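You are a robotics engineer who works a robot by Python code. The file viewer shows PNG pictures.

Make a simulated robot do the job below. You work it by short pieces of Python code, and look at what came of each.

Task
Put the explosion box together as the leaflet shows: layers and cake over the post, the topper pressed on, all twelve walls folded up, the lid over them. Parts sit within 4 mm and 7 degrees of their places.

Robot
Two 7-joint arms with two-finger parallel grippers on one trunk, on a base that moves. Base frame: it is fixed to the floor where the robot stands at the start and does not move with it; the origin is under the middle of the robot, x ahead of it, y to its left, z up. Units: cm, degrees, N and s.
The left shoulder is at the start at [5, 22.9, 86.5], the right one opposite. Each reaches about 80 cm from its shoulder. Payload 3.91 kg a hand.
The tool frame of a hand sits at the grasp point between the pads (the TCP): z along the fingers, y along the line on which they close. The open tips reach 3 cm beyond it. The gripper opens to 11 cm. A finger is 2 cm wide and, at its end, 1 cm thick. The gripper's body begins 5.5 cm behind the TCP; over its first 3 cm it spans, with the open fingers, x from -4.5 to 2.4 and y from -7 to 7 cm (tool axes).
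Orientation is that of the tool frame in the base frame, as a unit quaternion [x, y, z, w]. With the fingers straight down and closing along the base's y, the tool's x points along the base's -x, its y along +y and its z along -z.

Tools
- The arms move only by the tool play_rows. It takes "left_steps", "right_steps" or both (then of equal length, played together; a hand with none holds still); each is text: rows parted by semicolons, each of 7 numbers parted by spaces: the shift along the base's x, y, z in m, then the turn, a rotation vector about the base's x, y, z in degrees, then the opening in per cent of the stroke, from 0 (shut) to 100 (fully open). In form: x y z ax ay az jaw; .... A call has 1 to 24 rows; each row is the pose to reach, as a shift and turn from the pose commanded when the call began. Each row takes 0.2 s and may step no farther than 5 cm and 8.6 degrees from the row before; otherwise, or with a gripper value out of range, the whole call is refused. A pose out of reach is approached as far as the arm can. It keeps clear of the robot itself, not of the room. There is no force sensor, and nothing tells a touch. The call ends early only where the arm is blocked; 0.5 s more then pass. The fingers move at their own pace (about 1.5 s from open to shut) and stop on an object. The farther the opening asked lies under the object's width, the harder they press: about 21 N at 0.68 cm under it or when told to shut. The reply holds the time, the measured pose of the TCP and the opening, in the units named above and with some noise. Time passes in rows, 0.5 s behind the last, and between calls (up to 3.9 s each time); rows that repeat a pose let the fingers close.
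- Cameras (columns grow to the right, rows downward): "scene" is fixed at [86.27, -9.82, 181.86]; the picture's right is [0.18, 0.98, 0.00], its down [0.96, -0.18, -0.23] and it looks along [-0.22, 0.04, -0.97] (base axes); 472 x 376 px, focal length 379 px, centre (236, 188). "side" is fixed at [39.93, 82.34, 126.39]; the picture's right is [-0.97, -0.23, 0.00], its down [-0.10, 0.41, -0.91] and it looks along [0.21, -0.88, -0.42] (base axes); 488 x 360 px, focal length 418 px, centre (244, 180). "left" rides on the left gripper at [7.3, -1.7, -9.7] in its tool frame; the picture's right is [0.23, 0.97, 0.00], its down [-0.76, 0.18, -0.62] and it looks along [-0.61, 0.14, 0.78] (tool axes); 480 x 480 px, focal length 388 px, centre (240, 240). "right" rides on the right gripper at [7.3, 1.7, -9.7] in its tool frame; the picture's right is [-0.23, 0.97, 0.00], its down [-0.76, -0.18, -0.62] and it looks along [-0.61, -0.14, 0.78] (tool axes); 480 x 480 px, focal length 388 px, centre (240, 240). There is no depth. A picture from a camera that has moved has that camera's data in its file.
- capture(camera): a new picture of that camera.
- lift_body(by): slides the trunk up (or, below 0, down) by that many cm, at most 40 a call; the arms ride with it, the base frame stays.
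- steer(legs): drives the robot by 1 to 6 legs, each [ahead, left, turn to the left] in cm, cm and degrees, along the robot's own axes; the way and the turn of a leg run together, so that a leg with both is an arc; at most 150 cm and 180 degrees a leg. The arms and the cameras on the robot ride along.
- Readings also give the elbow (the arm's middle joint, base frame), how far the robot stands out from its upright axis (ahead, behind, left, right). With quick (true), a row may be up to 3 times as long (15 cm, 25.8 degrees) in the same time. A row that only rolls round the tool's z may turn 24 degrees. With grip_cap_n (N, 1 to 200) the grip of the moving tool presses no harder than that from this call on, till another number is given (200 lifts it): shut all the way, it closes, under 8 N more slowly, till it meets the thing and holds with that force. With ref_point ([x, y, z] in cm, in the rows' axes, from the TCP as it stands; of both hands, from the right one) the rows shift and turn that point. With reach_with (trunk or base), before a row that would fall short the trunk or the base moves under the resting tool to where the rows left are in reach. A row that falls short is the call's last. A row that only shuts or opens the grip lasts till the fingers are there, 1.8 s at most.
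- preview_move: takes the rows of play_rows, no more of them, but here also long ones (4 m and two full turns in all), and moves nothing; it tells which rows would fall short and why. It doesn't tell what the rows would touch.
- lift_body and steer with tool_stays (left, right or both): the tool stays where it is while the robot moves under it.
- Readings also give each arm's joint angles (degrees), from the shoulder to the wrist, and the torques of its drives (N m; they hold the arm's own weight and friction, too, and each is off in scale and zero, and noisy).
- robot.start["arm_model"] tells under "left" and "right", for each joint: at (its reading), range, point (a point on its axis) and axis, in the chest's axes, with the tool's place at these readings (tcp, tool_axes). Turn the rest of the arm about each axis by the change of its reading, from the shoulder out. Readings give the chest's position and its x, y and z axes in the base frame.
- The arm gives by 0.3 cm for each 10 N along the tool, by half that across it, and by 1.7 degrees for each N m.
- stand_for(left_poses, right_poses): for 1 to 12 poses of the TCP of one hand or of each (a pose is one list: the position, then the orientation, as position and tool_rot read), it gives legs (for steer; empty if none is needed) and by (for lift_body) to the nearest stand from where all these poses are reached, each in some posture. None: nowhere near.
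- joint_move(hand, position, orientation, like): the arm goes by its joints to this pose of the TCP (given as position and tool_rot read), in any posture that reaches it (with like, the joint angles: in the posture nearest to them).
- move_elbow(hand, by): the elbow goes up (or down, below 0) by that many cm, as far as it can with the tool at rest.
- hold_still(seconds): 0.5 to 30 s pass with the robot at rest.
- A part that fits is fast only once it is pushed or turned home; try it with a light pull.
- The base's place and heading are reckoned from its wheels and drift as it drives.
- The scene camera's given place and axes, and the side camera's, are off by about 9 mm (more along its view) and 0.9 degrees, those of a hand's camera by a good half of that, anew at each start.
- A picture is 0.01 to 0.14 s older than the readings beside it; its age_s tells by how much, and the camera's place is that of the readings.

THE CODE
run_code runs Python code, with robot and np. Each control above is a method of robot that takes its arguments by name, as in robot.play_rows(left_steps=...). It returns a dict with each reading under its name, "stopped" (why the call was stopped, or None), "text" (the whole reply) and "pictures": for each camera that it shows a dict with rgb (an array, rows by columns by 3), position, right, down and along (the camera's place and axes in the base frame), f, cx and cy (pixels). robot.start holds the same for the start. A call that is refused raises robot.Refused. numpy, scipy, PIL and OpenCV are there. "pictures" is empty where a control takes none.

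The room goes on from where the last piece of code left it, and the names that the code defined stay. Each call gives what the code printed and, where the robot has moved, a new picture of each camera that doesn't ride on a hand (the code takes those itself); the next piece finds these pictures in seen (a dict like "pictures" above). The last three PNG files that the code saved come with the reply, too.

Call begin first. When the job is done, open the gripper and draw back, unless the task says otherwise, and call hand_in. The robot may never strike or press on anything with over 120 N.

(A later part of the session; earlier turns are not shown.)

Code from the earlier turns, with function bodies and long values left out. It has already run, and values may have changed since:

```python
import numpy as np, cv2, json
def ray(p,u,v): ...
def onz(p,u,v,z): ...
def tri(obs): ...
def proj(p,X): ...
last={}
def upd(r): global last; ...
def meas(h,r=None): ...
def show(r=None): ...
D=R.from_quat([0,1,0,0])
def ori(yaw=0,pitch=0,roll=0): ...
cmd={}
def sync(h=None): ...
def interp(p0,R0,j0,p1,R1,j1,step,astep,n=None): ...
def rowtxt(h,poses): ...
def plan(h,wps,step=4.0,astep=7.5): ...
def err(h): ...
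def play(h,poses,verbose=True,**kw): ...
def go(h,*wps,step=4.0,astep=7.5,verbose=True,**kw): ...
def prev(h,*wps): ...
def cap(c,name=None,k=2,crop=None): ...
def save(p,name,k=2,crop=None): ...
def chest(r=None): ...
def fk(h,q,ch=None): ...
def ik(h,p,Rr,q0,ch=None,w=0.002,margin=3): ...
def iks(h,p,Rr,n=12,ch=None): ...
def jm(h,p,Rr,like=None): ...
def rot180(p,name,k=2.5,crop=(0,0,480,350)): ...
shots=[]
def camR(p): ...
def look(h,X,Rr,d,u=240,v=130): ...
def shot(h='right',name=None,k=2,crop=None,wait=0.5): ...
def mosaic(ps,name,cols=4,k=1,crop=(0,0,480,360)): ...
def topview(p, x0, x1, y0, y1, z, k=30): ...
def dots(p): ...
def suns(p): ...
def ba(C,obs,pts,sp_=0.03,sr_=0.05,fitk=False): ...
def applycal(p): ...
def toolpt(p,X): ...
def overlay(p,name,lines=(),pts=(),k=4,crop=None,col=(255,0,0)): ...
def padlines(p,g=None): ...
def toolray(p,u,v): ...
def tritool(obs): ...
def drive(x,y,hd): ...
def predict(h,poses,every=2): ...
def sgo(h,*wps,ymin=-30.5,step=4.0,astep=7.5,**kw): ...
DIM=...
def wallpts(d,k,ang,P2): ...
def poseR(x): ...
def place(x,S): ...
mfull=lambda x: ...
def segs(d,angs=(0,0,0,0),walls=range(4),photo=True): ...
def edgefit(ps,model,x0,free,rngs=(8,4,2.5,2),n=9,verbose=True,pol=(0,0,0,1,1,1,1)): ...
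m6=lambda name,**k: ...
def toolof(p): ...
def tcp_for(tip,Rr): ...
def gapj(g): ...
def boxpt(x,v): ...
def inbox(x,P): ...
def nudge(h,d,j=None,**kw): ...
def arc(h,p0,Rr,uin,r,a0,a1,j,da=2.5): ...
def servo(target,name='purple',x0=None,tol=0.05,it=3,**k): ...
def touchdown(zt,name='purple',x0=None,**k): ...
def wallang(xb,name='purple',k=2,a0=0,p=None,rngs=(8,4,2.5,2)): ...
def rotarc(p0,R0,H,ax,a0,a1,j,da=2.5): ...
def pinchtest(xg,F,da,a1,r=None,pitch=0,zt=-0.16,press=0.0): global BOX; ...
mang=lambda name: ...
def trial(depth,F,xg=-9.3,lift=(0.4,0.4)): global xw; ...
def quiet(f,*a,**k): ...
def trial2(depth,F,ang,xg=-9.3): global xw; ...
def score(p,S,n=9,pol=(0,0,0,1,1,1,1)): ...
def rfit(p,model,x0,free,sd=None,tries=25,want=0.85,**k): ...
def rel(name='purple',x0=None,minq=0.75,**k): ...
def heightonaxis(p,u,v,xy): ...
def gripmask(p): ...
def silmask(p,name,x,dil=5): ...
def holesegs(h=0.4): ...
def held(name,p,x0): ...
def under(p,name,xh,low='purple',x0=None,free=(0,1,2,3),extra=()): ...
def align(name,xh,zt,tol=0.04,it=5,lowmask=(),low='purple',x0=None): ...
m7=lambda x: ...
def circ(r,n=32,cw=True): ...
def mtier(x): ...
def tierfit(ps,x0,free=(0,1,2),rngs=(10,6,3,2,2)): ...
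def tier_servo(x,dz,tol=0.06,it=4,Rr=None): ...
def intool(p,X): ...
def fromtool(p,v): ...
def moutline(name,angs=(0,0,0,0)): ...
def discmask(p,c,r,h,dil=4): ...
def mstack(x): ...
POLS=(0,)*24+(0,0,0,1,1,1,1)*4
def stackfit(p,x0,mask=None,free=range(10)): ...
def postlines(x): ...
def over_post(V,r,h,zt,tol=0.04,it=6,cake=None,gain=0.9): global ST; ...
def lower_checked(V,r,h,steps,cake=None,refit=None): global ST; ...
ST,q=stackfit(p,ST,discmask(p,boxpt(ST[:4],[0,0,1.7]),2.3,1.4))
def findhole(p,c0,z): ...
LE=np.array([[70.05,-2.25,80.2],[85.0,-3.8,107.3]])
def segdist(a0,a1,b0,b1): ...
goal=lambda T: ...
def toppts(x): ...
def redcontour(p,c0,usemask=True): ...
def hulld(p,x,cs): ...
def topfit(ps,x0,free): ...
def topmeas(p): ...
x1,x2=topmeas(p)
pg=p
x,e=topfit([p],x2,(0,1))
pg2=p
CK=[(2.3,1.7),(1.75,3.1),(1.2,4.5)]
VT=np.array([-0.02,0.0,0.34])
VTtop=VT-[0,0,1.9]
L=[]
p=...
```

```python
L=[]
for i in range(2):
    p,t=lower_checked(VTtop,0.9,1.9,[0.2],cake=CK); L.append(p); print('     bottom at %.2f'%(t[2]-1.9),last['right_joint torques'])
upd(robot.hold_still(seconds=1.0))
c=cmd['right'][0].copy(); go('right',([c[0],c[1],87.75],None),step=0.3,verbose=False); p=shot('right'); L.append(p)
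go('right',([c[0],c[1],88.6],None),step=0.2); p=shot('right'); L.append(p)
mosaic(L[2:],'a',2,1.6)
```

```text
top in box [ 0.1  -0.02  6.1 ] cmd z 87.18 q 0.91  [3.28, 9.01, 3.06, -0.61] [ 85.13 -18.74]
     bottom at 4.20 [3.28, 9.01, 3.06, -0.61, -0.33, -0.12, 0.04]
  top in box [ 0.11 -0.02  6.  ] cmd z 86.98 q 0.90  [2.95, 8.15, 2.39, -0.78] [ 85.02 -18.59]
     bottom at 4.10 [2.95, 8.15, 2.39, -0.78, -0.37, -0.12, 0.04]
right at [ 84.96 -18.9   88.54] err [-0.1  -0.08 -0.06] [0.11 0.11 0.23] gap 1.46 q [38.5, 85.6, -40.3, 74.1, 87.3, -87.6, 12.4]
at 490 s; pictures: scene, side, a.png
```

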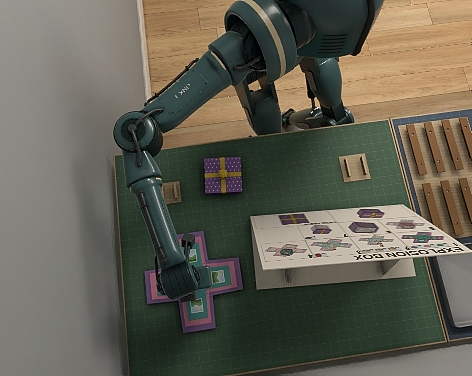

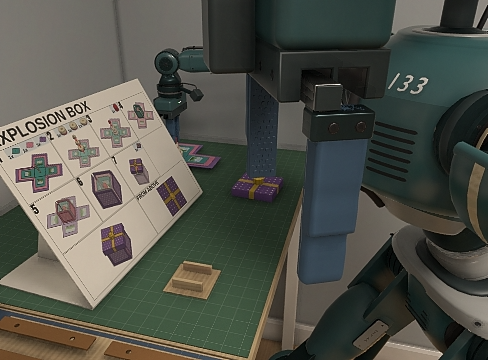

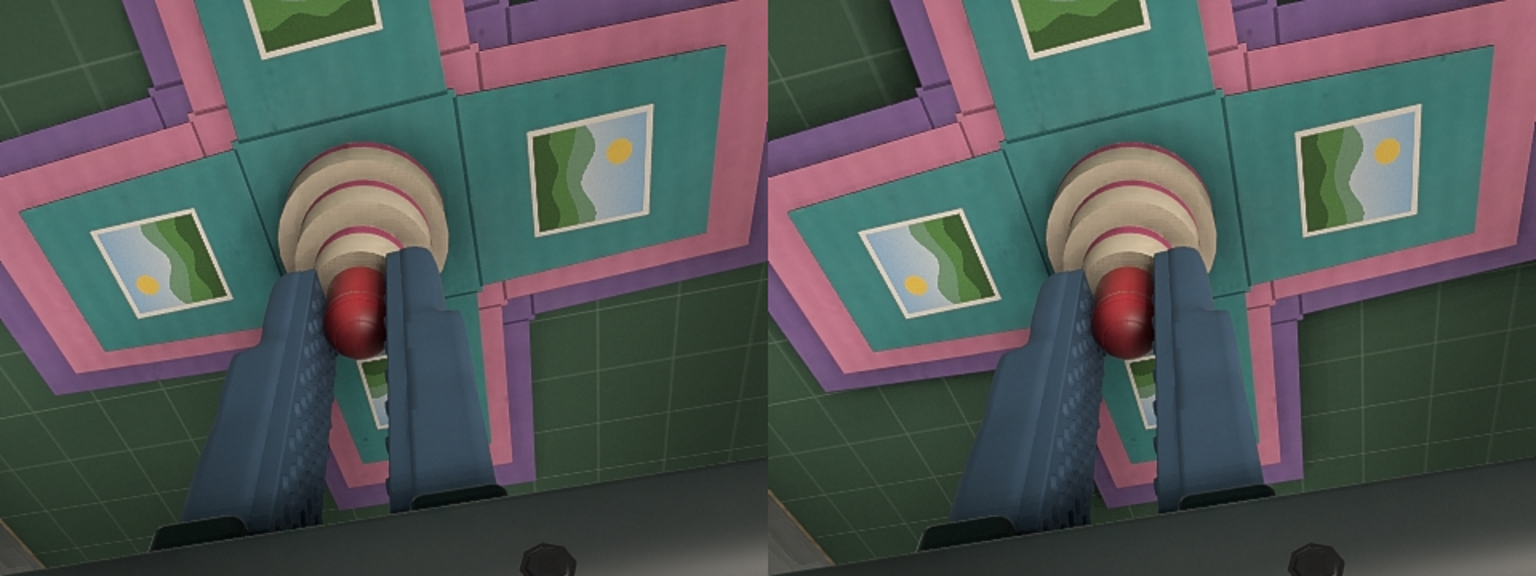

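```python
p=shots[-1]; m=discmask(p,fromtool(p,VTtop),0.9,1.9)
for (rr,zz) in CK: m=m*discmask(p,boxpt(ST[:4],[0,0,zz+0.8]),rr,zz-0.3)
def mall(x):  # pose6, purple angs4, pink angs4, teal angs4, pink dx dy dyaw, teal dx dy dyaw
    out=[]
    for i,(nm,o) in enumerate((('purple',np.zeros(3)),('pink',x[18:21]),('teal',x[21:24]))):
        S=segs(DIM[nm],angs=x[6+4*i:10+4*i])
        if nm!='teal': S=S.reshape(4,7,2,3)[:,:3].reshape(-1,2,3)
        out.append(place(np.r_[o[0],o[1],0.15*i,o[2]],S))
    return place(x[:6],np.concatenate(out))
pp=dict(p); pp['xmask']=m
XA=np.r_[ST[:2],ST[2]+0.8,ST[3],0,0,[-4]*4,[-3]*4,[-2]*4,ST[4:]]
XA=edgefit([pp],mall,XA,[0,1,2,3,4,5,7,9,11,13,15,17,20,23],pol=POLS,verbose=False); print(XA,score(pp,mall(XA),pol=POLS))
tp,Rt=toolof(p); VB=Rt.inv().apply(XA[:3]-tp); print('box top centre in tip frame',VB)
BZ=3+4.55+0.16; ZT=80.08
def tiltposes(cxy,R0,u,th0,th1,clear=0.3,da=2.0):
    u=np.array(u,float); pc=np.r_[cxy,ZT+clear+BZ]; H=np.r_[cxy,ZT+clear]+u*4.5; ax=np.cross([0,0,1],u)
    return rotarc(pc,R0,H,ax,th0,th1,0,da)
R0=ori(0,0); cxy=cmd['right'][0][:2].copy()
nudge('right',[0,0,0],grip_cap_n=21)
go('right',(np.r_[cxy,ZT+0.3+BZ],R0),step=0.3)
L=[shot('right',wait=0)]
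play('right',tiltposes(cxy,R0,[-1,0,0],0,12)); L.append(shot('right',wait=0))
play('right',tiltposes(cxy,R0,[-1,0,0],12,25)); L.append(shot('right',wait=0)); save(cap('side'),'b',5,(130,60,290,190))
mosaic(L,'a',2,1.5)
```

```text
[ 84.96 -18.85  81.17  -0.21   0.64  -0.17  -4.    -1.5   -4.    -2.22  -3.    -0.35  -3.    -0.8   -2.    -0.28  -2.    -0.74  -0.02   0.     0.04
   0.03   0.09   0.18] (np.float64(0.8986175115207373), 217)
box top centre in tip frame [0.1  0.01 4.39]
right at [ 85.01 -18.74  88.09] err [-0.05  0.08  0.  ] [0.11 0.23 0.23] gap 1.46 q [38.2, 85.4, -40.6, 74.0, 87.3, -87.0, 12.5]
right at [ 83.23 -18.76  88.72] err [-0.13  0.06 -0.14] [0.32 0.41 0.26] gap 1.46 q [32.5, 100.6, -49.0, 89.6, 96.0, -63.1, 18.0]
right at [ 81.22 -18.83  89.13] err [-0.16 -0.01 -0.14] [0.2  0.29 0.16] gap 1.45 q [33.6, 112.1, -60.6, 103.5, 91.8, -39.5, 26.6]
at 495 s; pictures: scene, side, b.png, a.png
```

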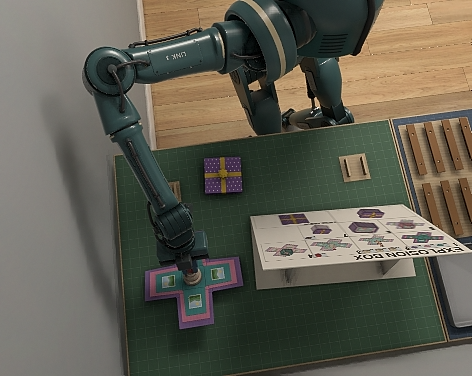

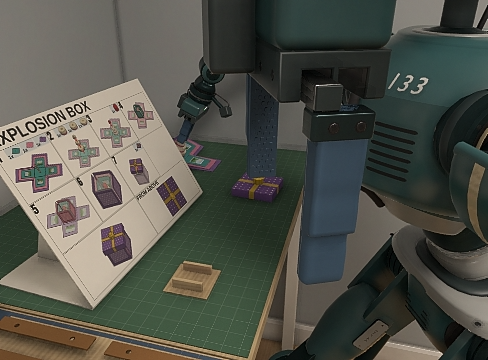

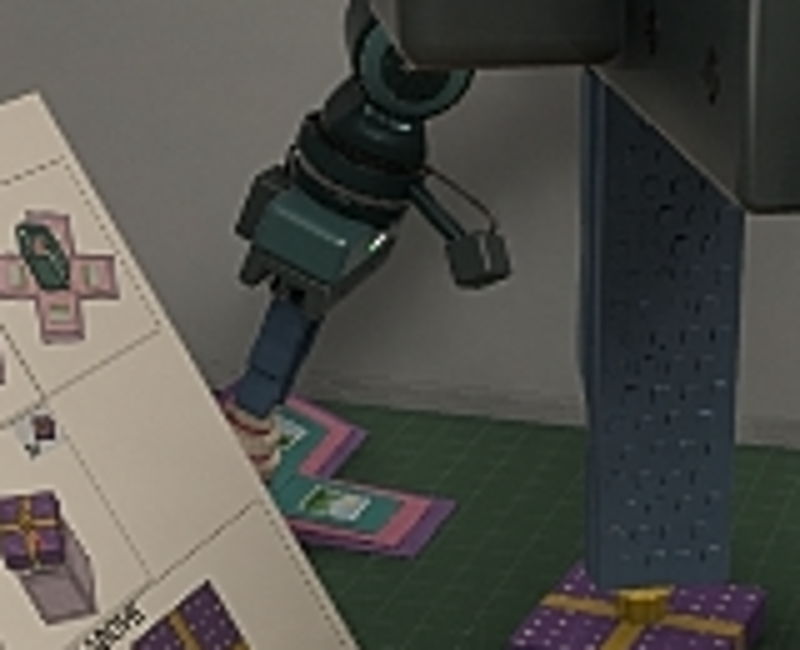

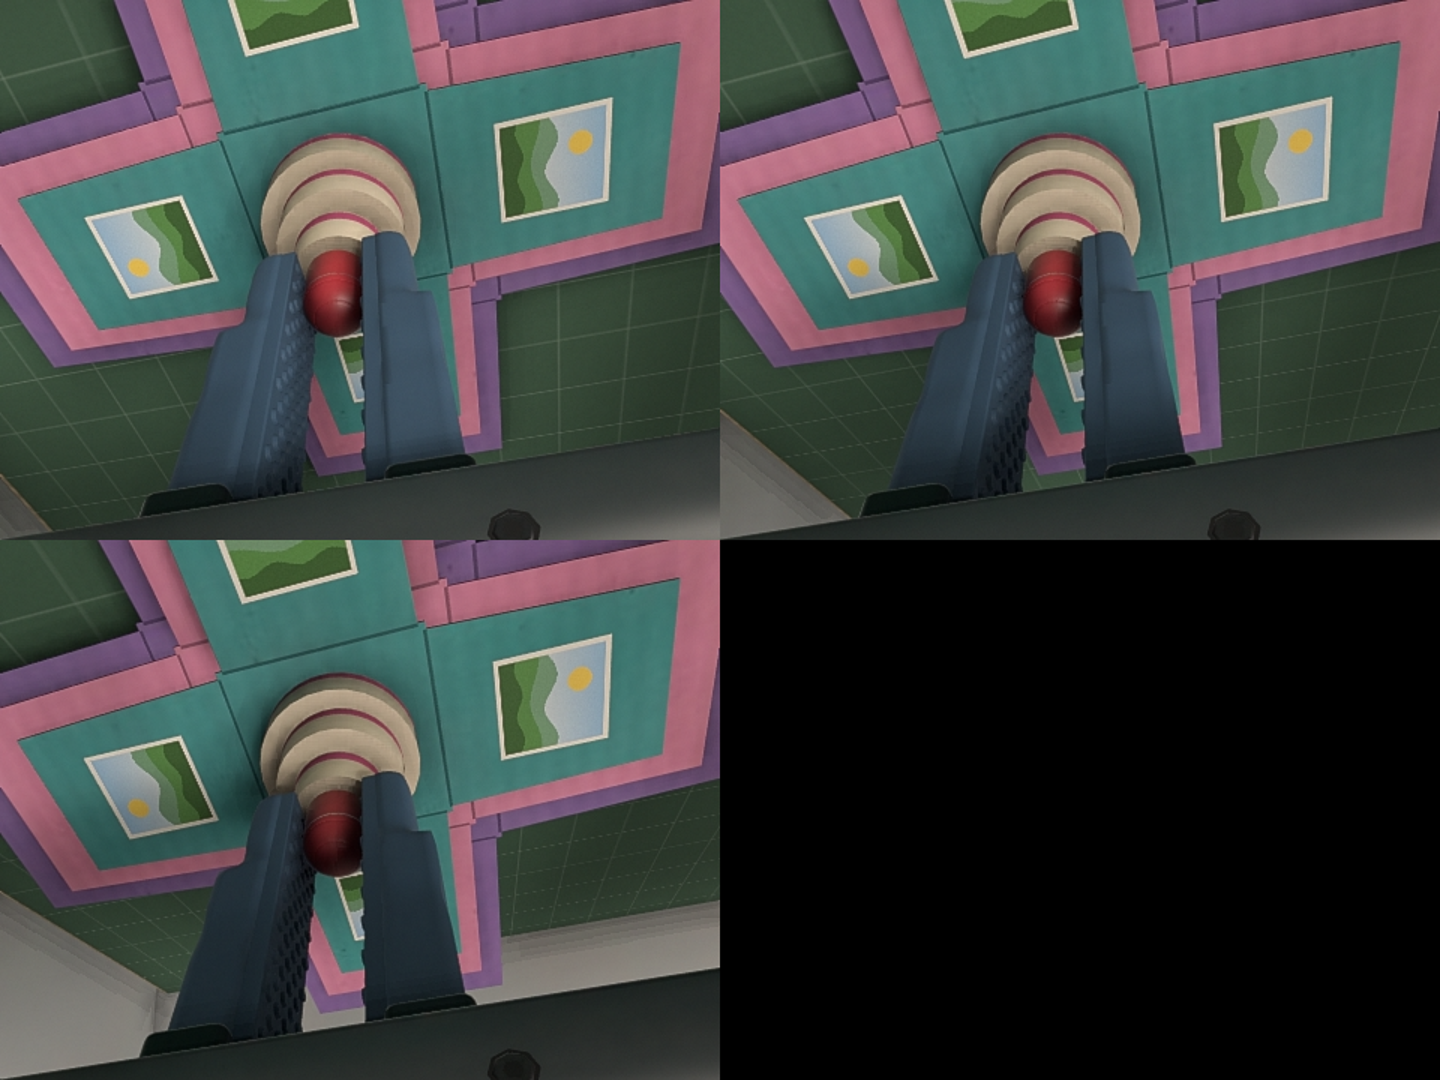

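```python
play('right',tiltposes(cxy,R0,[-1,0,0],25,0))
save(cap('side'),'b',5,(130,60,290,190))
cxy=np.array([85.0,-22.5]); sgo('right',(np.r_[cxy,ZT+0.8+BZ],R0),(np.r_[cxy,ZT+0.3+BZ],R0),step=0.8)
def check(poses):
    pr=predict('right',poses); Q=np.array([x[0] for x in pr])
    print('q end',np.round(Q[-1]),'ikerr %.2f'%max(x[1] for x in pr),'elbow ymin %.1f'%min(x[2][3][1] for x in pr),'wrist',pr[-1][2][5],'forearm-leaflet %.1f'%min(segdist(x[2][3],x[2][5],*LE) for x in pr),'j6',Q[:,5].min().round(),Q[:,5].max().round())
    return pr
pr=check(tiltposes(cxy,R0,[0,1,0],0,25))
```

```text
right at [ 84.84 -18.87  88.17] err [-0.22 -0.05  0.08] [ 0.   -0.11  0.  ] gap 1.45 q [36.3, 85.7, -38.9, 74.5, 87.4, -86.6, 12.7]
right at [ 84.77 -22.54  88.05] err [-0.23 -0.04 -0.04] [0. 0. 0.] gap 1.45 q [34.9, 87.3, -39.3, 69.0, 89.5, -85.1, 6.2]
   elbow [55.07, -24.12, 109.71] pred [ 55.03 -23.7  109.21]
q end [  42.   79.  -41.   83.   59. -101.   24.] ikerr 0.00 elbow ymin -23.7 wrist [ 85.   -10.79 106.48] forearm-leaflet 7.0 j6 -101.0 -87.0
at 500 s; pictures: scene, side, b.png
```

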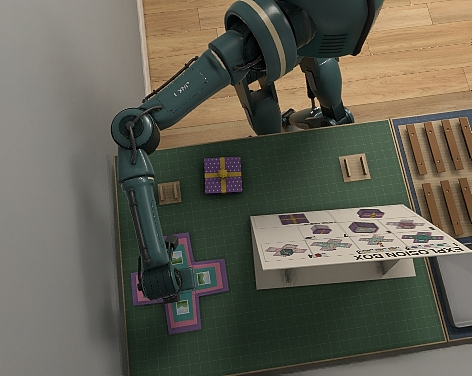

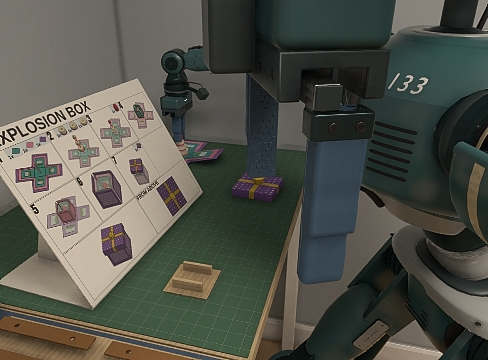

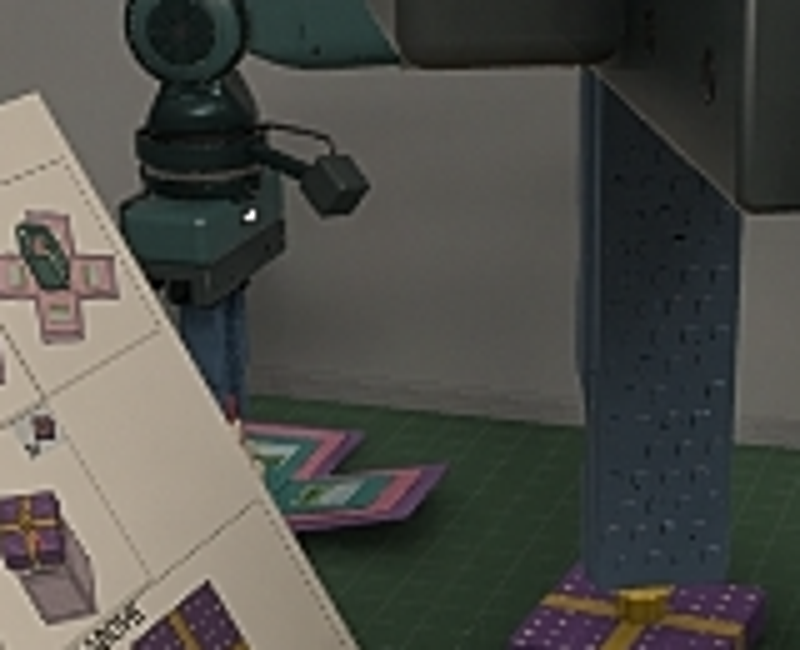

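```python
def heldbox(p,XA,free=(0,1,2,3,4,5,7,9,11,13,15,17,20,23),guess=None):
    tp,Rt=toolof(p); x=XA.copy(); x[:3]=tp+Rt.apply(VB); e=(Rt*D.inv()).as_euler('zyx',degrees=True); x[3:6]=e
    m=discmask(p,fromtool(p,VTtop),0.9,1.9)
    for (rr,zz) in CK: m=m*discmask(p,place(x[:6],[0,0,zz]),rr,zz-0.3)
    pp=dict(p); pp['xmask']=m
    for k,a in (guess or {}).items(): x[[6+k,10+k,14+k]]=a
    x=edgefit([pp],mall,x,free,pol=POLS,verbose=False,rngs=(6,4,2.5,2)); print('pose',x[:6],'\n purple',x[6:10],'pink',x[10:14],'teal',x[14:18],'off',x[18:],score(pp,mall(x),pol=POLS)); return x
play('right',tiltposes(cxy,R0,[0,1,0],0,25)); p1=shot('right',wait=0); save(cap('side'),'b',5,(130,60,290,190))
play('right',tiltposes(cxy,R0,[0,1,0],25,0)); p2=shot('right',wait=0)
mosaic([p1,p2],'a',2,1.6)
XA=heldbox(p2,XA,(0,1,2,3,4,5,7,8,9,11,13,15,16,17,20,23),{1:16,2:16}); overlay(p2,'c',mall(XA),k=2.5,crop=(0,0,480,360));
```

```text
right at [ 84.9  -19.03  89.28] err [-0.1  -0.21  0.01] [0.4  0.25 0.06] gap 1.46 q [41.0, 79.6, -40.5, 82.9, 59.7, -100.4, 23.2]
right at [ 84.88 -22.36  87.94] err [-0.12  0.14 -0.15] [0.   0.   0.11] gap 1.45 q [34.1, 86.9, -38.0, 68.9, 88.9, -85.4, 6.3]
pose [ 84.91 -22.47  80.62  -0.1    0.08  -0.63] 
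 purple [-4.   13.02 14.28 -2.42] pink [-3.   11.31 16.   -0.84] teal [-2.   10.92 10.35 -0.69] off [-0.02  0.    0.13  0.03  0.09  0.31] (np.float64(0.9128440366972477), 218)
at 506 s; pictures: scene, side, b.png, a.png, c.png
```

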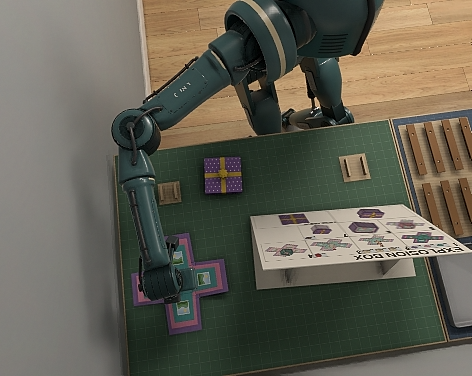

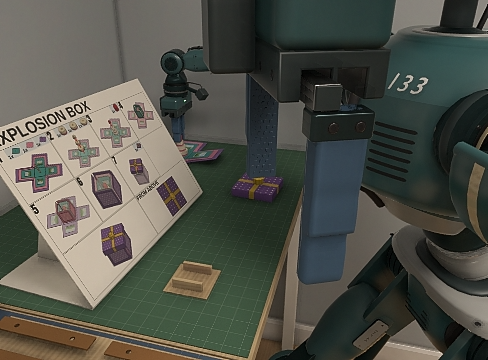

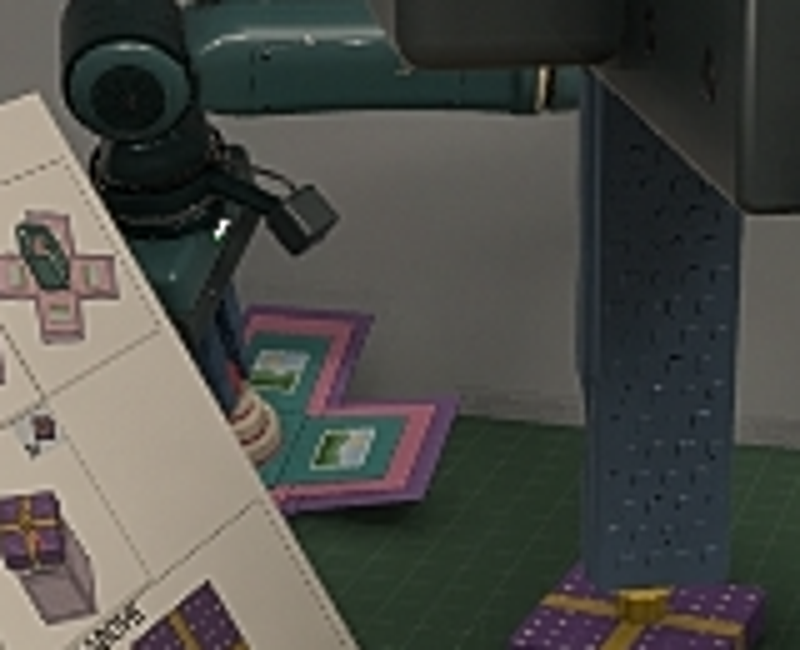

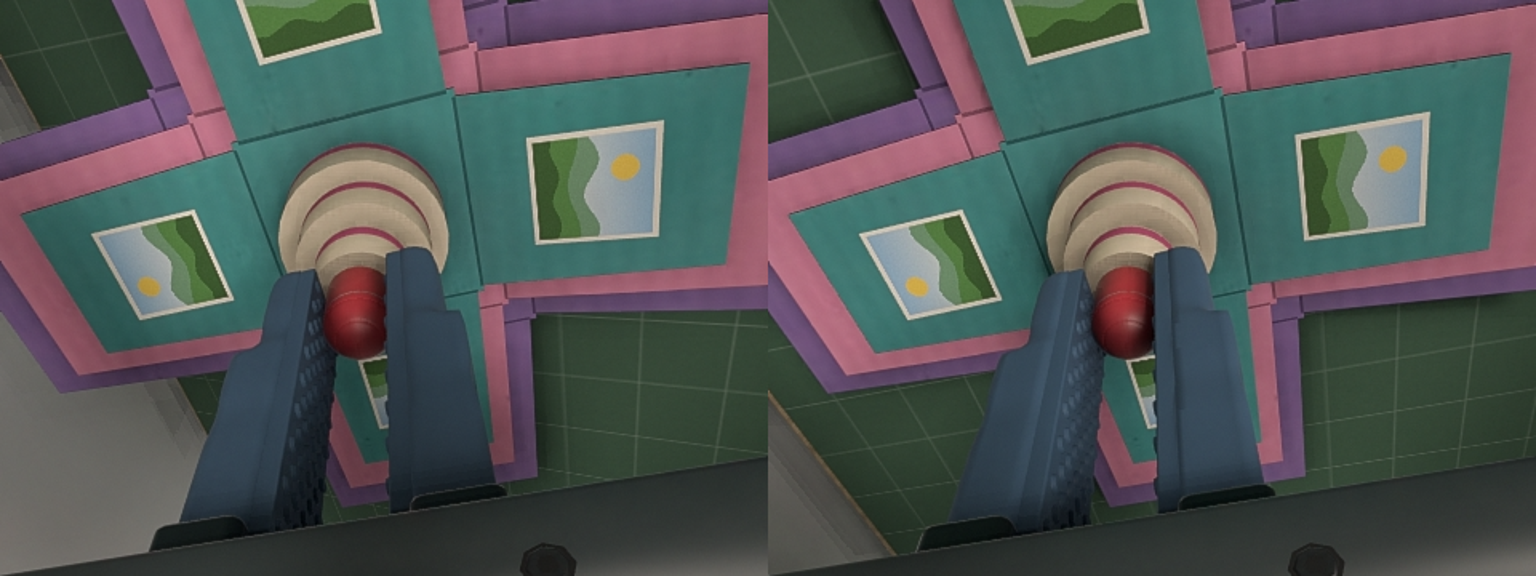

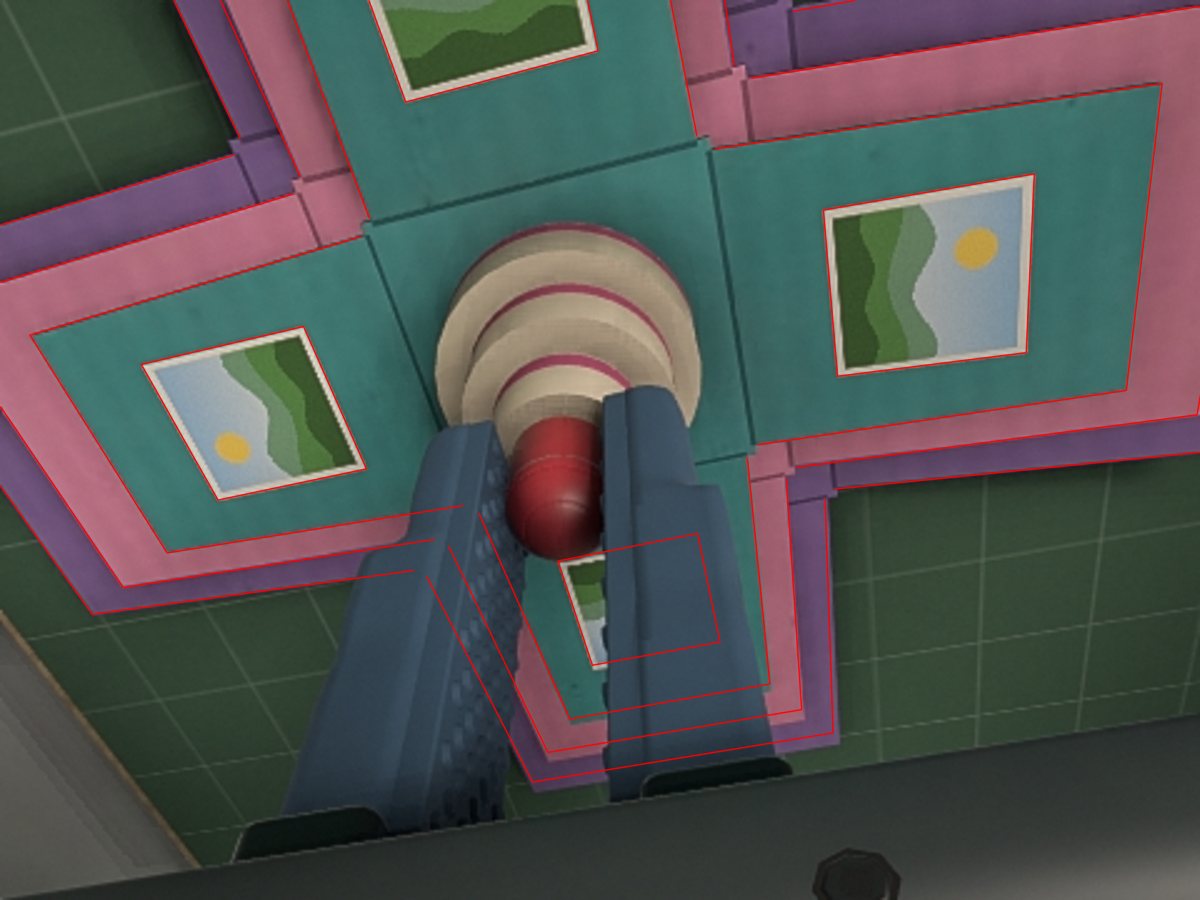

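```python
cxy=np.array([85.0,-19.5]); sgo('right',(np.r_[cxy,ZT+1.0+BZ],R0),step=0.8)
seq=[]; yprev=0
for yaw in (0,90,180,-90):
    for y_ in np.linspace(yprev,yaw,int(abs(yaw-yprev)/6)+2)[1:]: seq.append((np.r_[cxy,ZT+1.0+BZ],ori(y_,0),0))
    seq+=tiltposes(cxy,ori(yaw,0),[-1,0,0],0,33); print(yaw,end=' '); check(seq); seq+=tiltposes(cxy,ori(yaw,0),[-1,0,0],33,0); yprev=yaw
```

```text
right at [ 85.05 -19.39  88.61] err [ 0.05  0.11 -0.18] [-0.34  0.    0.11] gap 1.45 q [35.4, 85.7, -37.1, 73.5, 86.9, -87.5, 11.6]
   elbow [55.22, -23.3, 108.85] pred [ 55.23 -23.57 108.96]
0 q end [ 36. 117. -68. 109.  81. -27.  37.] ikerr 0.00 elbow ymin -25.8 wrist [ 69.73 -19.5  105.23] forearm-leaflet 15.7 j6 -83.0 -27.0
90 q end [ 41. 116. -71. 109.  80. -29. -54.] ikerr 0.00 elbow ymin -26.3 wrist [ 69.73 -19.5  105.23] forearm-leaflet 15.7 j6 -87.0 -27.0
180 q end [  45.  116.  -73.  109.   79.  -31. -145.] ikerr 0.00 elbow ymin -26.6 wrist [ 69.73 -19.5  105.23] forearm-leaflet 15.7 j6 -87.0 -27.0
-90 q end [ 49. 115. -75. 109.  78. -33. 124.] ikerr 0.00 elbow ymin -26.9 wrist [ 69.73 -19.5  105.23] forearm-leaflet 15.7 j6 -87.0 -27.0
at 507 s; pictures: scene, side
```

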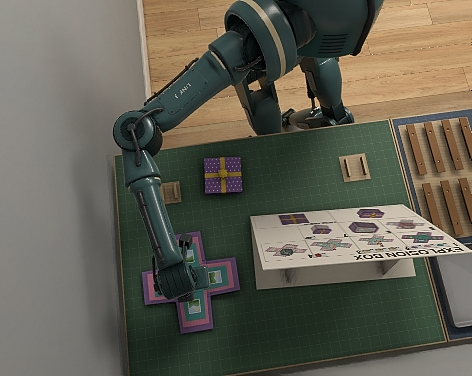

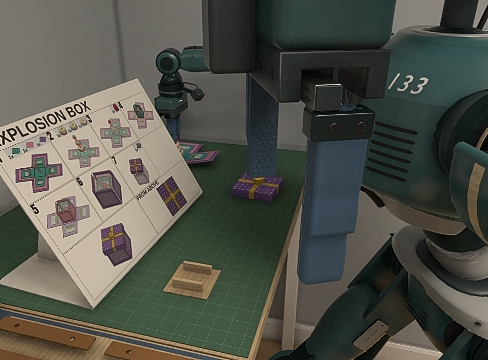

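```python
YAW=0
def turnto(yaw):
    global YAW
    go('right',(np.r_[cxy,ZT+1.0+BZ],None),step=0.5,verbose=False)
    if yaw!=YAW: play('right',[(np.r_[cxy,ZT+1.0+BZ],ori(y_,0),0) for y_ in np.linspace(YAW,yaw,int(abs(yaw-YAW)/5)+2)[1:]])
    YAW=yaw
def crease(yaw,th=33):
    turnto(yaw); go('right',(np.r_[cxy,ZT+0.3+BZ],None),step=0.4,verbose=False)
    play('right',tiltposes(cxy,ori(yaw,0),[-1,0,0],0,th)); play('right',tiltposes(cxy,ori(yaw,0),[-1,0,0],th,0),verbose=False); return shot('right',wait=0)
p1=crease(0); p2=crease(90)
XA[[6,10,14]]=-1
XA=heldbox(p2,XA,(0,1,2,3,4,5,7,8,9,11,13,15,16,17,20,23),{1:20,2:20}); overlay(p2,'c',mall(XA),k=2.5,crop=(0,0,480,360));
```

```text
right at [ 79.92 -19.55  89.27] err [-0.15 -0.05 -0.03] [0.   0.01 0.  ] gap 1.45 q [31.6, 118.0, -66.4, 109.7, 81.2, -24.3, 37.4]
right at [ 84.89 -19.53  88.66] err [-0.11 -0.03 -0.13] [-0.16  0.32  0.16] gap 1.45 q [32.6, 85.3, -33.3, 73.2, 86.3, -88.5, -78.6]
right at [ 79.93 -19.47  89.28] err [-0.14  0.03 -0.02] [ 0.05  0.13 -0.16] gap 1.45 q [28.9, 118.4, -64.9, 109.6, 81.5, -23.2, -51.6]
pose [ 84.91 -19.39  80.47  90.19  -0.41  -0.69] 
 purple [-1.   22.1  24.21 -2.36] pink [-1.   19.44 20.   -0.9 ] teal [-1.   17.93 17.28 -0.8 ] off [-0.02  0.    0.16  0.03  0.09  0.29] (np.float64(0.9723502304147466), 217)
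at 529 s; pictures: scene, side, c.png
```

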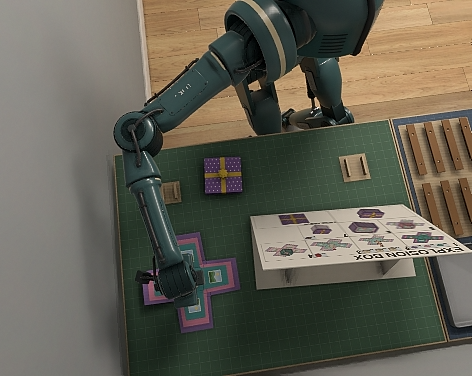

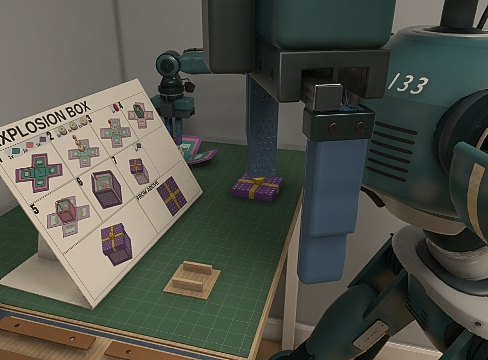

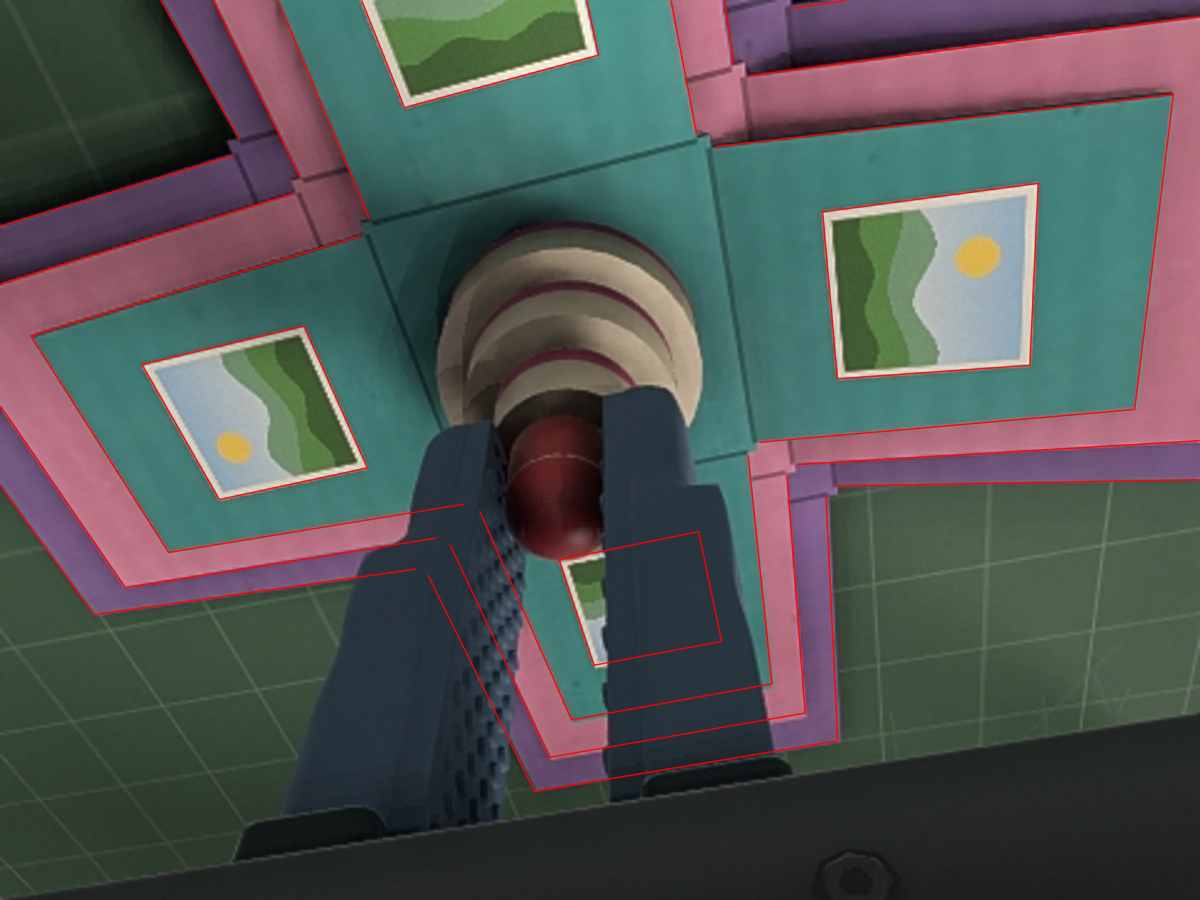

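```python
def crease(yaw,udeg=180,th=33):
    u=[np.cos(np.radians(udeg)),np.sin(np.radians(udeg)),0]
    turnto(yaw); go('right',(np.r_[cxy,ZT+0.3+BZ],None),step=0.4,verbose=False)
    play('right',tiltposes(cxy,ori(yaw,0),u,0,th)); play('right',tiltposes(cxy,ori(yaw,0),u,th,0),verbose=False); return shot('right',wait=0)
p1=crease(170,170); p2=crease(-90); turnto(0)
p=shot('right')
XA=heldbox(p,XA,(0,1,2,3,4,5,6,7,8,9,10,11,13,14,15,16,17,20,23),{0:20,3:20}); overlay(p,'c',mall(XA),k=2.5,crop=(0,0,480,360));
```

```text
right at [ 84.86 -19.44  88.79] err [-0.14  0.06  0.  ] [-0.23  0.02  0.02] gap 1.45 q [29.8, 85.3, -30.3, 73.8, 86.0, -88.5, -158.1]
right at [ 80.04 -18.59  89.28] err [-0.11  0.05 -0.02] [-0.05 -0.01  0.05] gap 1.45 q [25.6, 117.5, -60.5, 112.9, 66.4, -29.7, -116.6]
right at [ 84.79 -19.46  88.69] err [-0.21  0.04 -0.1 ] [ 0.24 -0.08 -0.  ] gap 1.45 q [20.7, 83.8, -19.1, 73.5, 84.2, -90.0, 101.5]
right at [ 80.   -19.44  89.36] err [-0.07  0.06  0.06] [ 0.18 -0.05 -0.03] gap 1.45 q [15.0, 122.5, -58.9, 109.9, 83.8, -14.7, 132.0]
right at [ 84.82 -19.38  88.77] err [-0.18  0.12 -0.02] [ 0.23 -0.11 -0.11] gap 1.45 q [-26.8, 98.1, 11.3, 73.9, 101.7, -77.0, 11.0]
pose [ 84.97 -19.32  81.31  -0.18  -0.8   -0.03] 
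 purple [43.76 20.74 22.27 21.88] pink [20.   18.81 20.   18.6 ] teal [16.74 17.7  17.21 16.5 ] off [-0.02  0.    0.24  0.03  0.09  0.37] (np.float64(0.9433962264150944), 212)
at 569 s; pictures: scene, side, c.png
```

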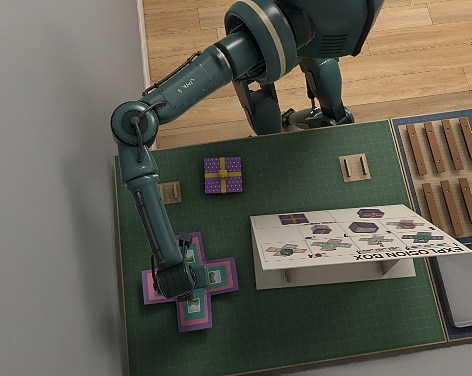

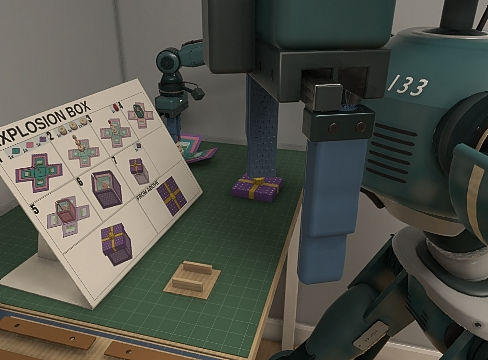

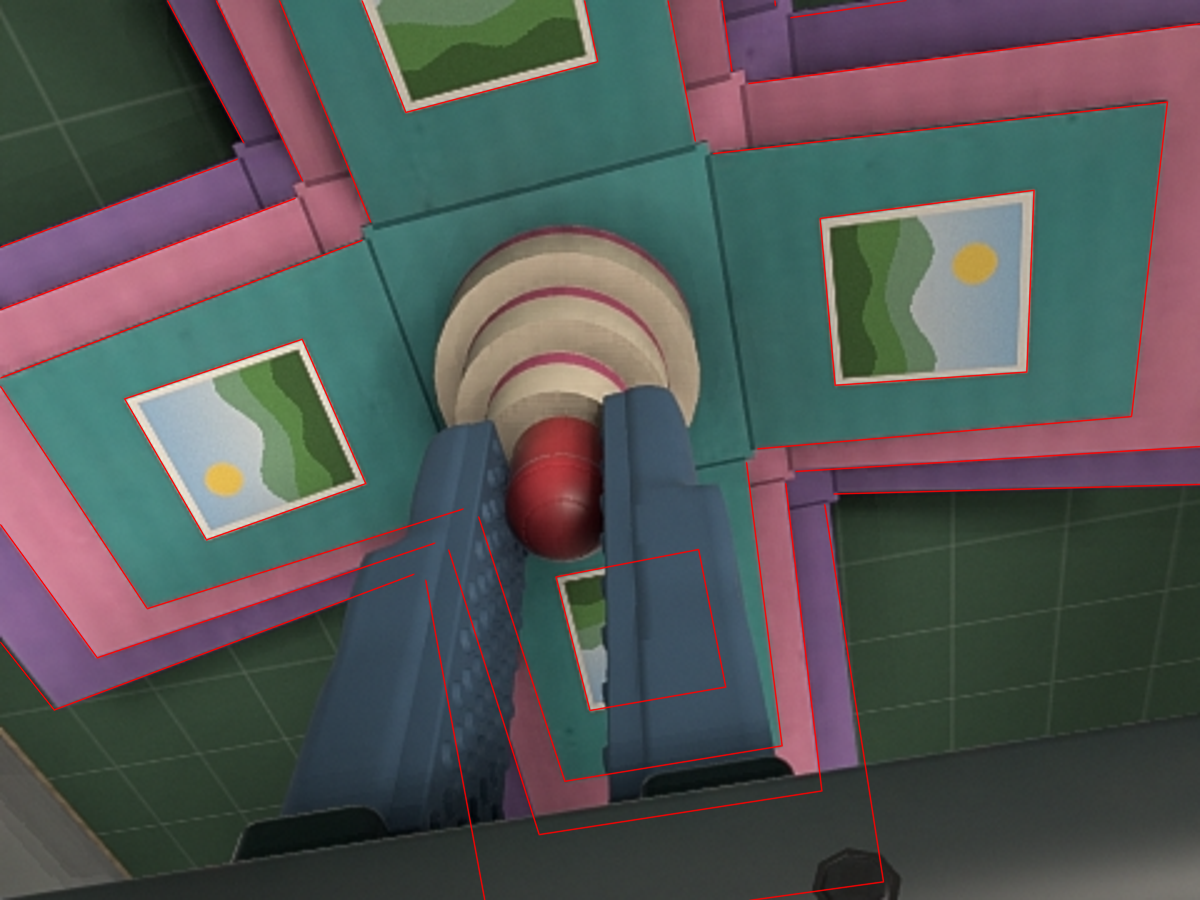

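```python
cxy=np.array([83.7,-19.8]); go('right',(np.r_[cxy,ZT+1.0+BZ],None),(np.r_[cxy,ZT+BZ-0.08],None),step=0.4)
nudge('right',[0,0,0],j=gapj(3.5),grip_cap_n=200); nudge('right',[0,0,4]); nudge('right',[0,0,4],j=100)
sgo('right',([78,-17,100],ori(0,0)))
tgt=np.array([78,-15,102.]); q,e=ik('right',tgt,ori(0,0),np.array([100,90,-95,90,90,-95,20.])); print(q,e,fk('right',q)[2][3])
q0=np.array(last['right_joint angles']); print(q0,[fk('right',q0+(q-q0)*t)[2][3].round(0) for t in np.linspace(0,1,6)],[fk('right',q0+(q-q0)*t)[0].round(0) for t in np.linspace(0,1,6)])
p=shot('right','a',2.5,(0,0,480,360))
```

```text
right at [ 83.6  -19.75  87.69] err [-0.1   0.05 -0.02] [ 0.23 -0.11 -0.11] gap 1.45 q [-16.0, 90.2, 8.2, 76.8, 92.2, -82.3, 12.5]
right at [ 78.03 -17.02  99.79] err [ 0.03 -0.02 -0.21] [ 0.11 -0.11 -0.23] gap 11.02 q [-20.4, 79.4, 46.4, 93.9, 80.8, -115.8, 21.6]
   elbow [51.97, -24.86, 106.03] pred [ 49.01 -24.42 121.85]
[ 106.59   94.66  -86.51   94.73   90.31 -110.08   25.73] 0.0002351474824928853 [ 51.75 -25.43 110.69]
[ -20.4   79.4   46.4   93.9   80.8 -115.8   21.6] [array([ 52., -25., 106.]), array([ 54., -24., 107.]), array([ 55., -24., 109.]), array([ 54., -24., 111.]), array([ 53., -25., 112.]), array([ 52., -25., 111.])] [array([ 78., -17., 100.]), array([ 79., -13., 101.]), array([ 80., -12., 103.]), array([ 80., -13., 104.]), array([ 79., -14., 104.]), array([ 78., -15., 102.])]
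at 574 s; pictures: scene, side, a.png
```

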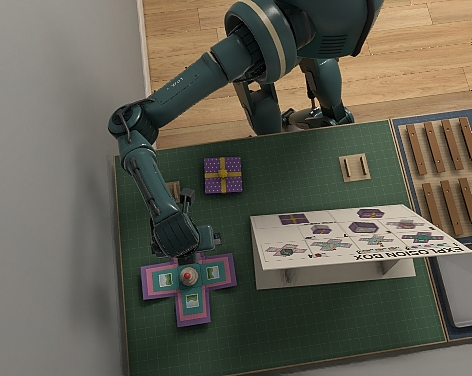

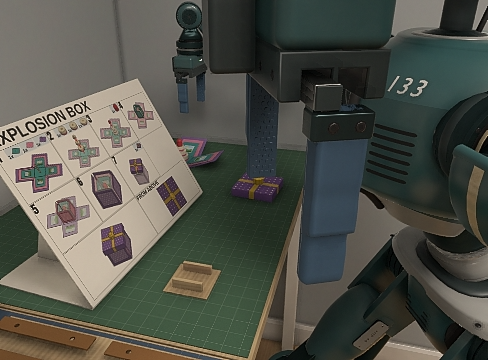

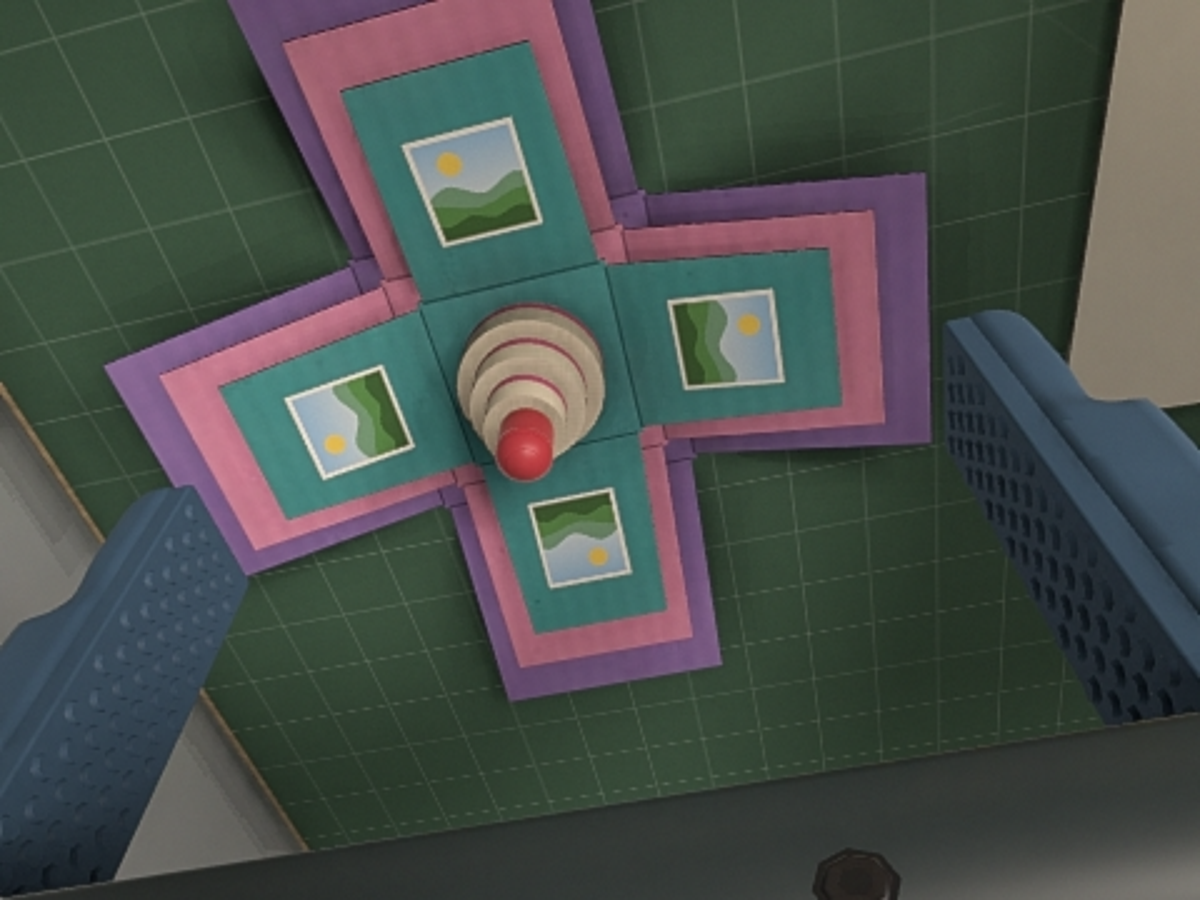

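```python
pov=p
def cakemask(p,x):
    m=np.ones((480,480),np.uint8)
    for rr,zz in CK+[(0.85,6.4)]: m=m*discmask(p,place(x[:6],[0,0,zz]),rr,zz-0.3,3)
    return m
XA=np.r_[83.6,-19.75,80.25,-0.2,0,0,[21]*4,[19]*4,[17]*4,XA[18:]]
pp=dict(p); pp['xmask']=cakemask(p,XA)
XA=edgefit([pp],mall,XA,[0,1,2,3],pol=POLS,verbose=False); XA=edgefit([pp],mall,XA,[0,1,2,3]+list(range(6,24)),pol=POLS,verbose=False,rngs=(4,2.5,2))
def pr_state(x): print('pose',x[:6],'\n purple',x[6:10],'pink',x[10:14],'teal',x[14:18],'off',x[18:])
pr_state(XA); print(score(pp,mall(XA),pol=POLS))
go('right',([78,-23,97],None,gapj(3)))
tgt=np.array([78,-22,97.]); q,e=ik('right',tgt,ori(0,0),np.array([90,90,-85,90,90,-95,20.])); print(q,e)
jm('right',tgt,ori(0,0),q)
```

```text
pose [ 83.67 -19.84  80.21  -0.05   0.     0.  ] 
 purple [21.79 21.31 23.22 22.23] pink [17.84 17.98 18.6  18.19] teal [16.51 16.74 16.67 16.3 ] off [ 0.03 -0.07  0.05  0.07  0.04  0.15]
(np.float64(0.9537037037037037), 432)
right at [ 77.86 -23.14  96.86] err [-0.14 -0.14 -0.14] [0.11 0.11 0.  ] gap 2.98 q [-28.6, 74.7, 53.7, 86.7, 74.2, -112.8, 8.9]
[ 91.48 100.88 -82.25  88.28  89.44 -99.2   12.99] 0.00014449120030827185
right at [ 77.92 -22.03  97.05] err [-0.08 -0.03  0.05] [-0.11 -0.23  0.23] q [81.8, 101.2, -74.1, 88.4, 91.1, -97.7, 13.0] elbow [48.74, -26.79, 111.7]
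at 580 s; pictures: scene, side
```

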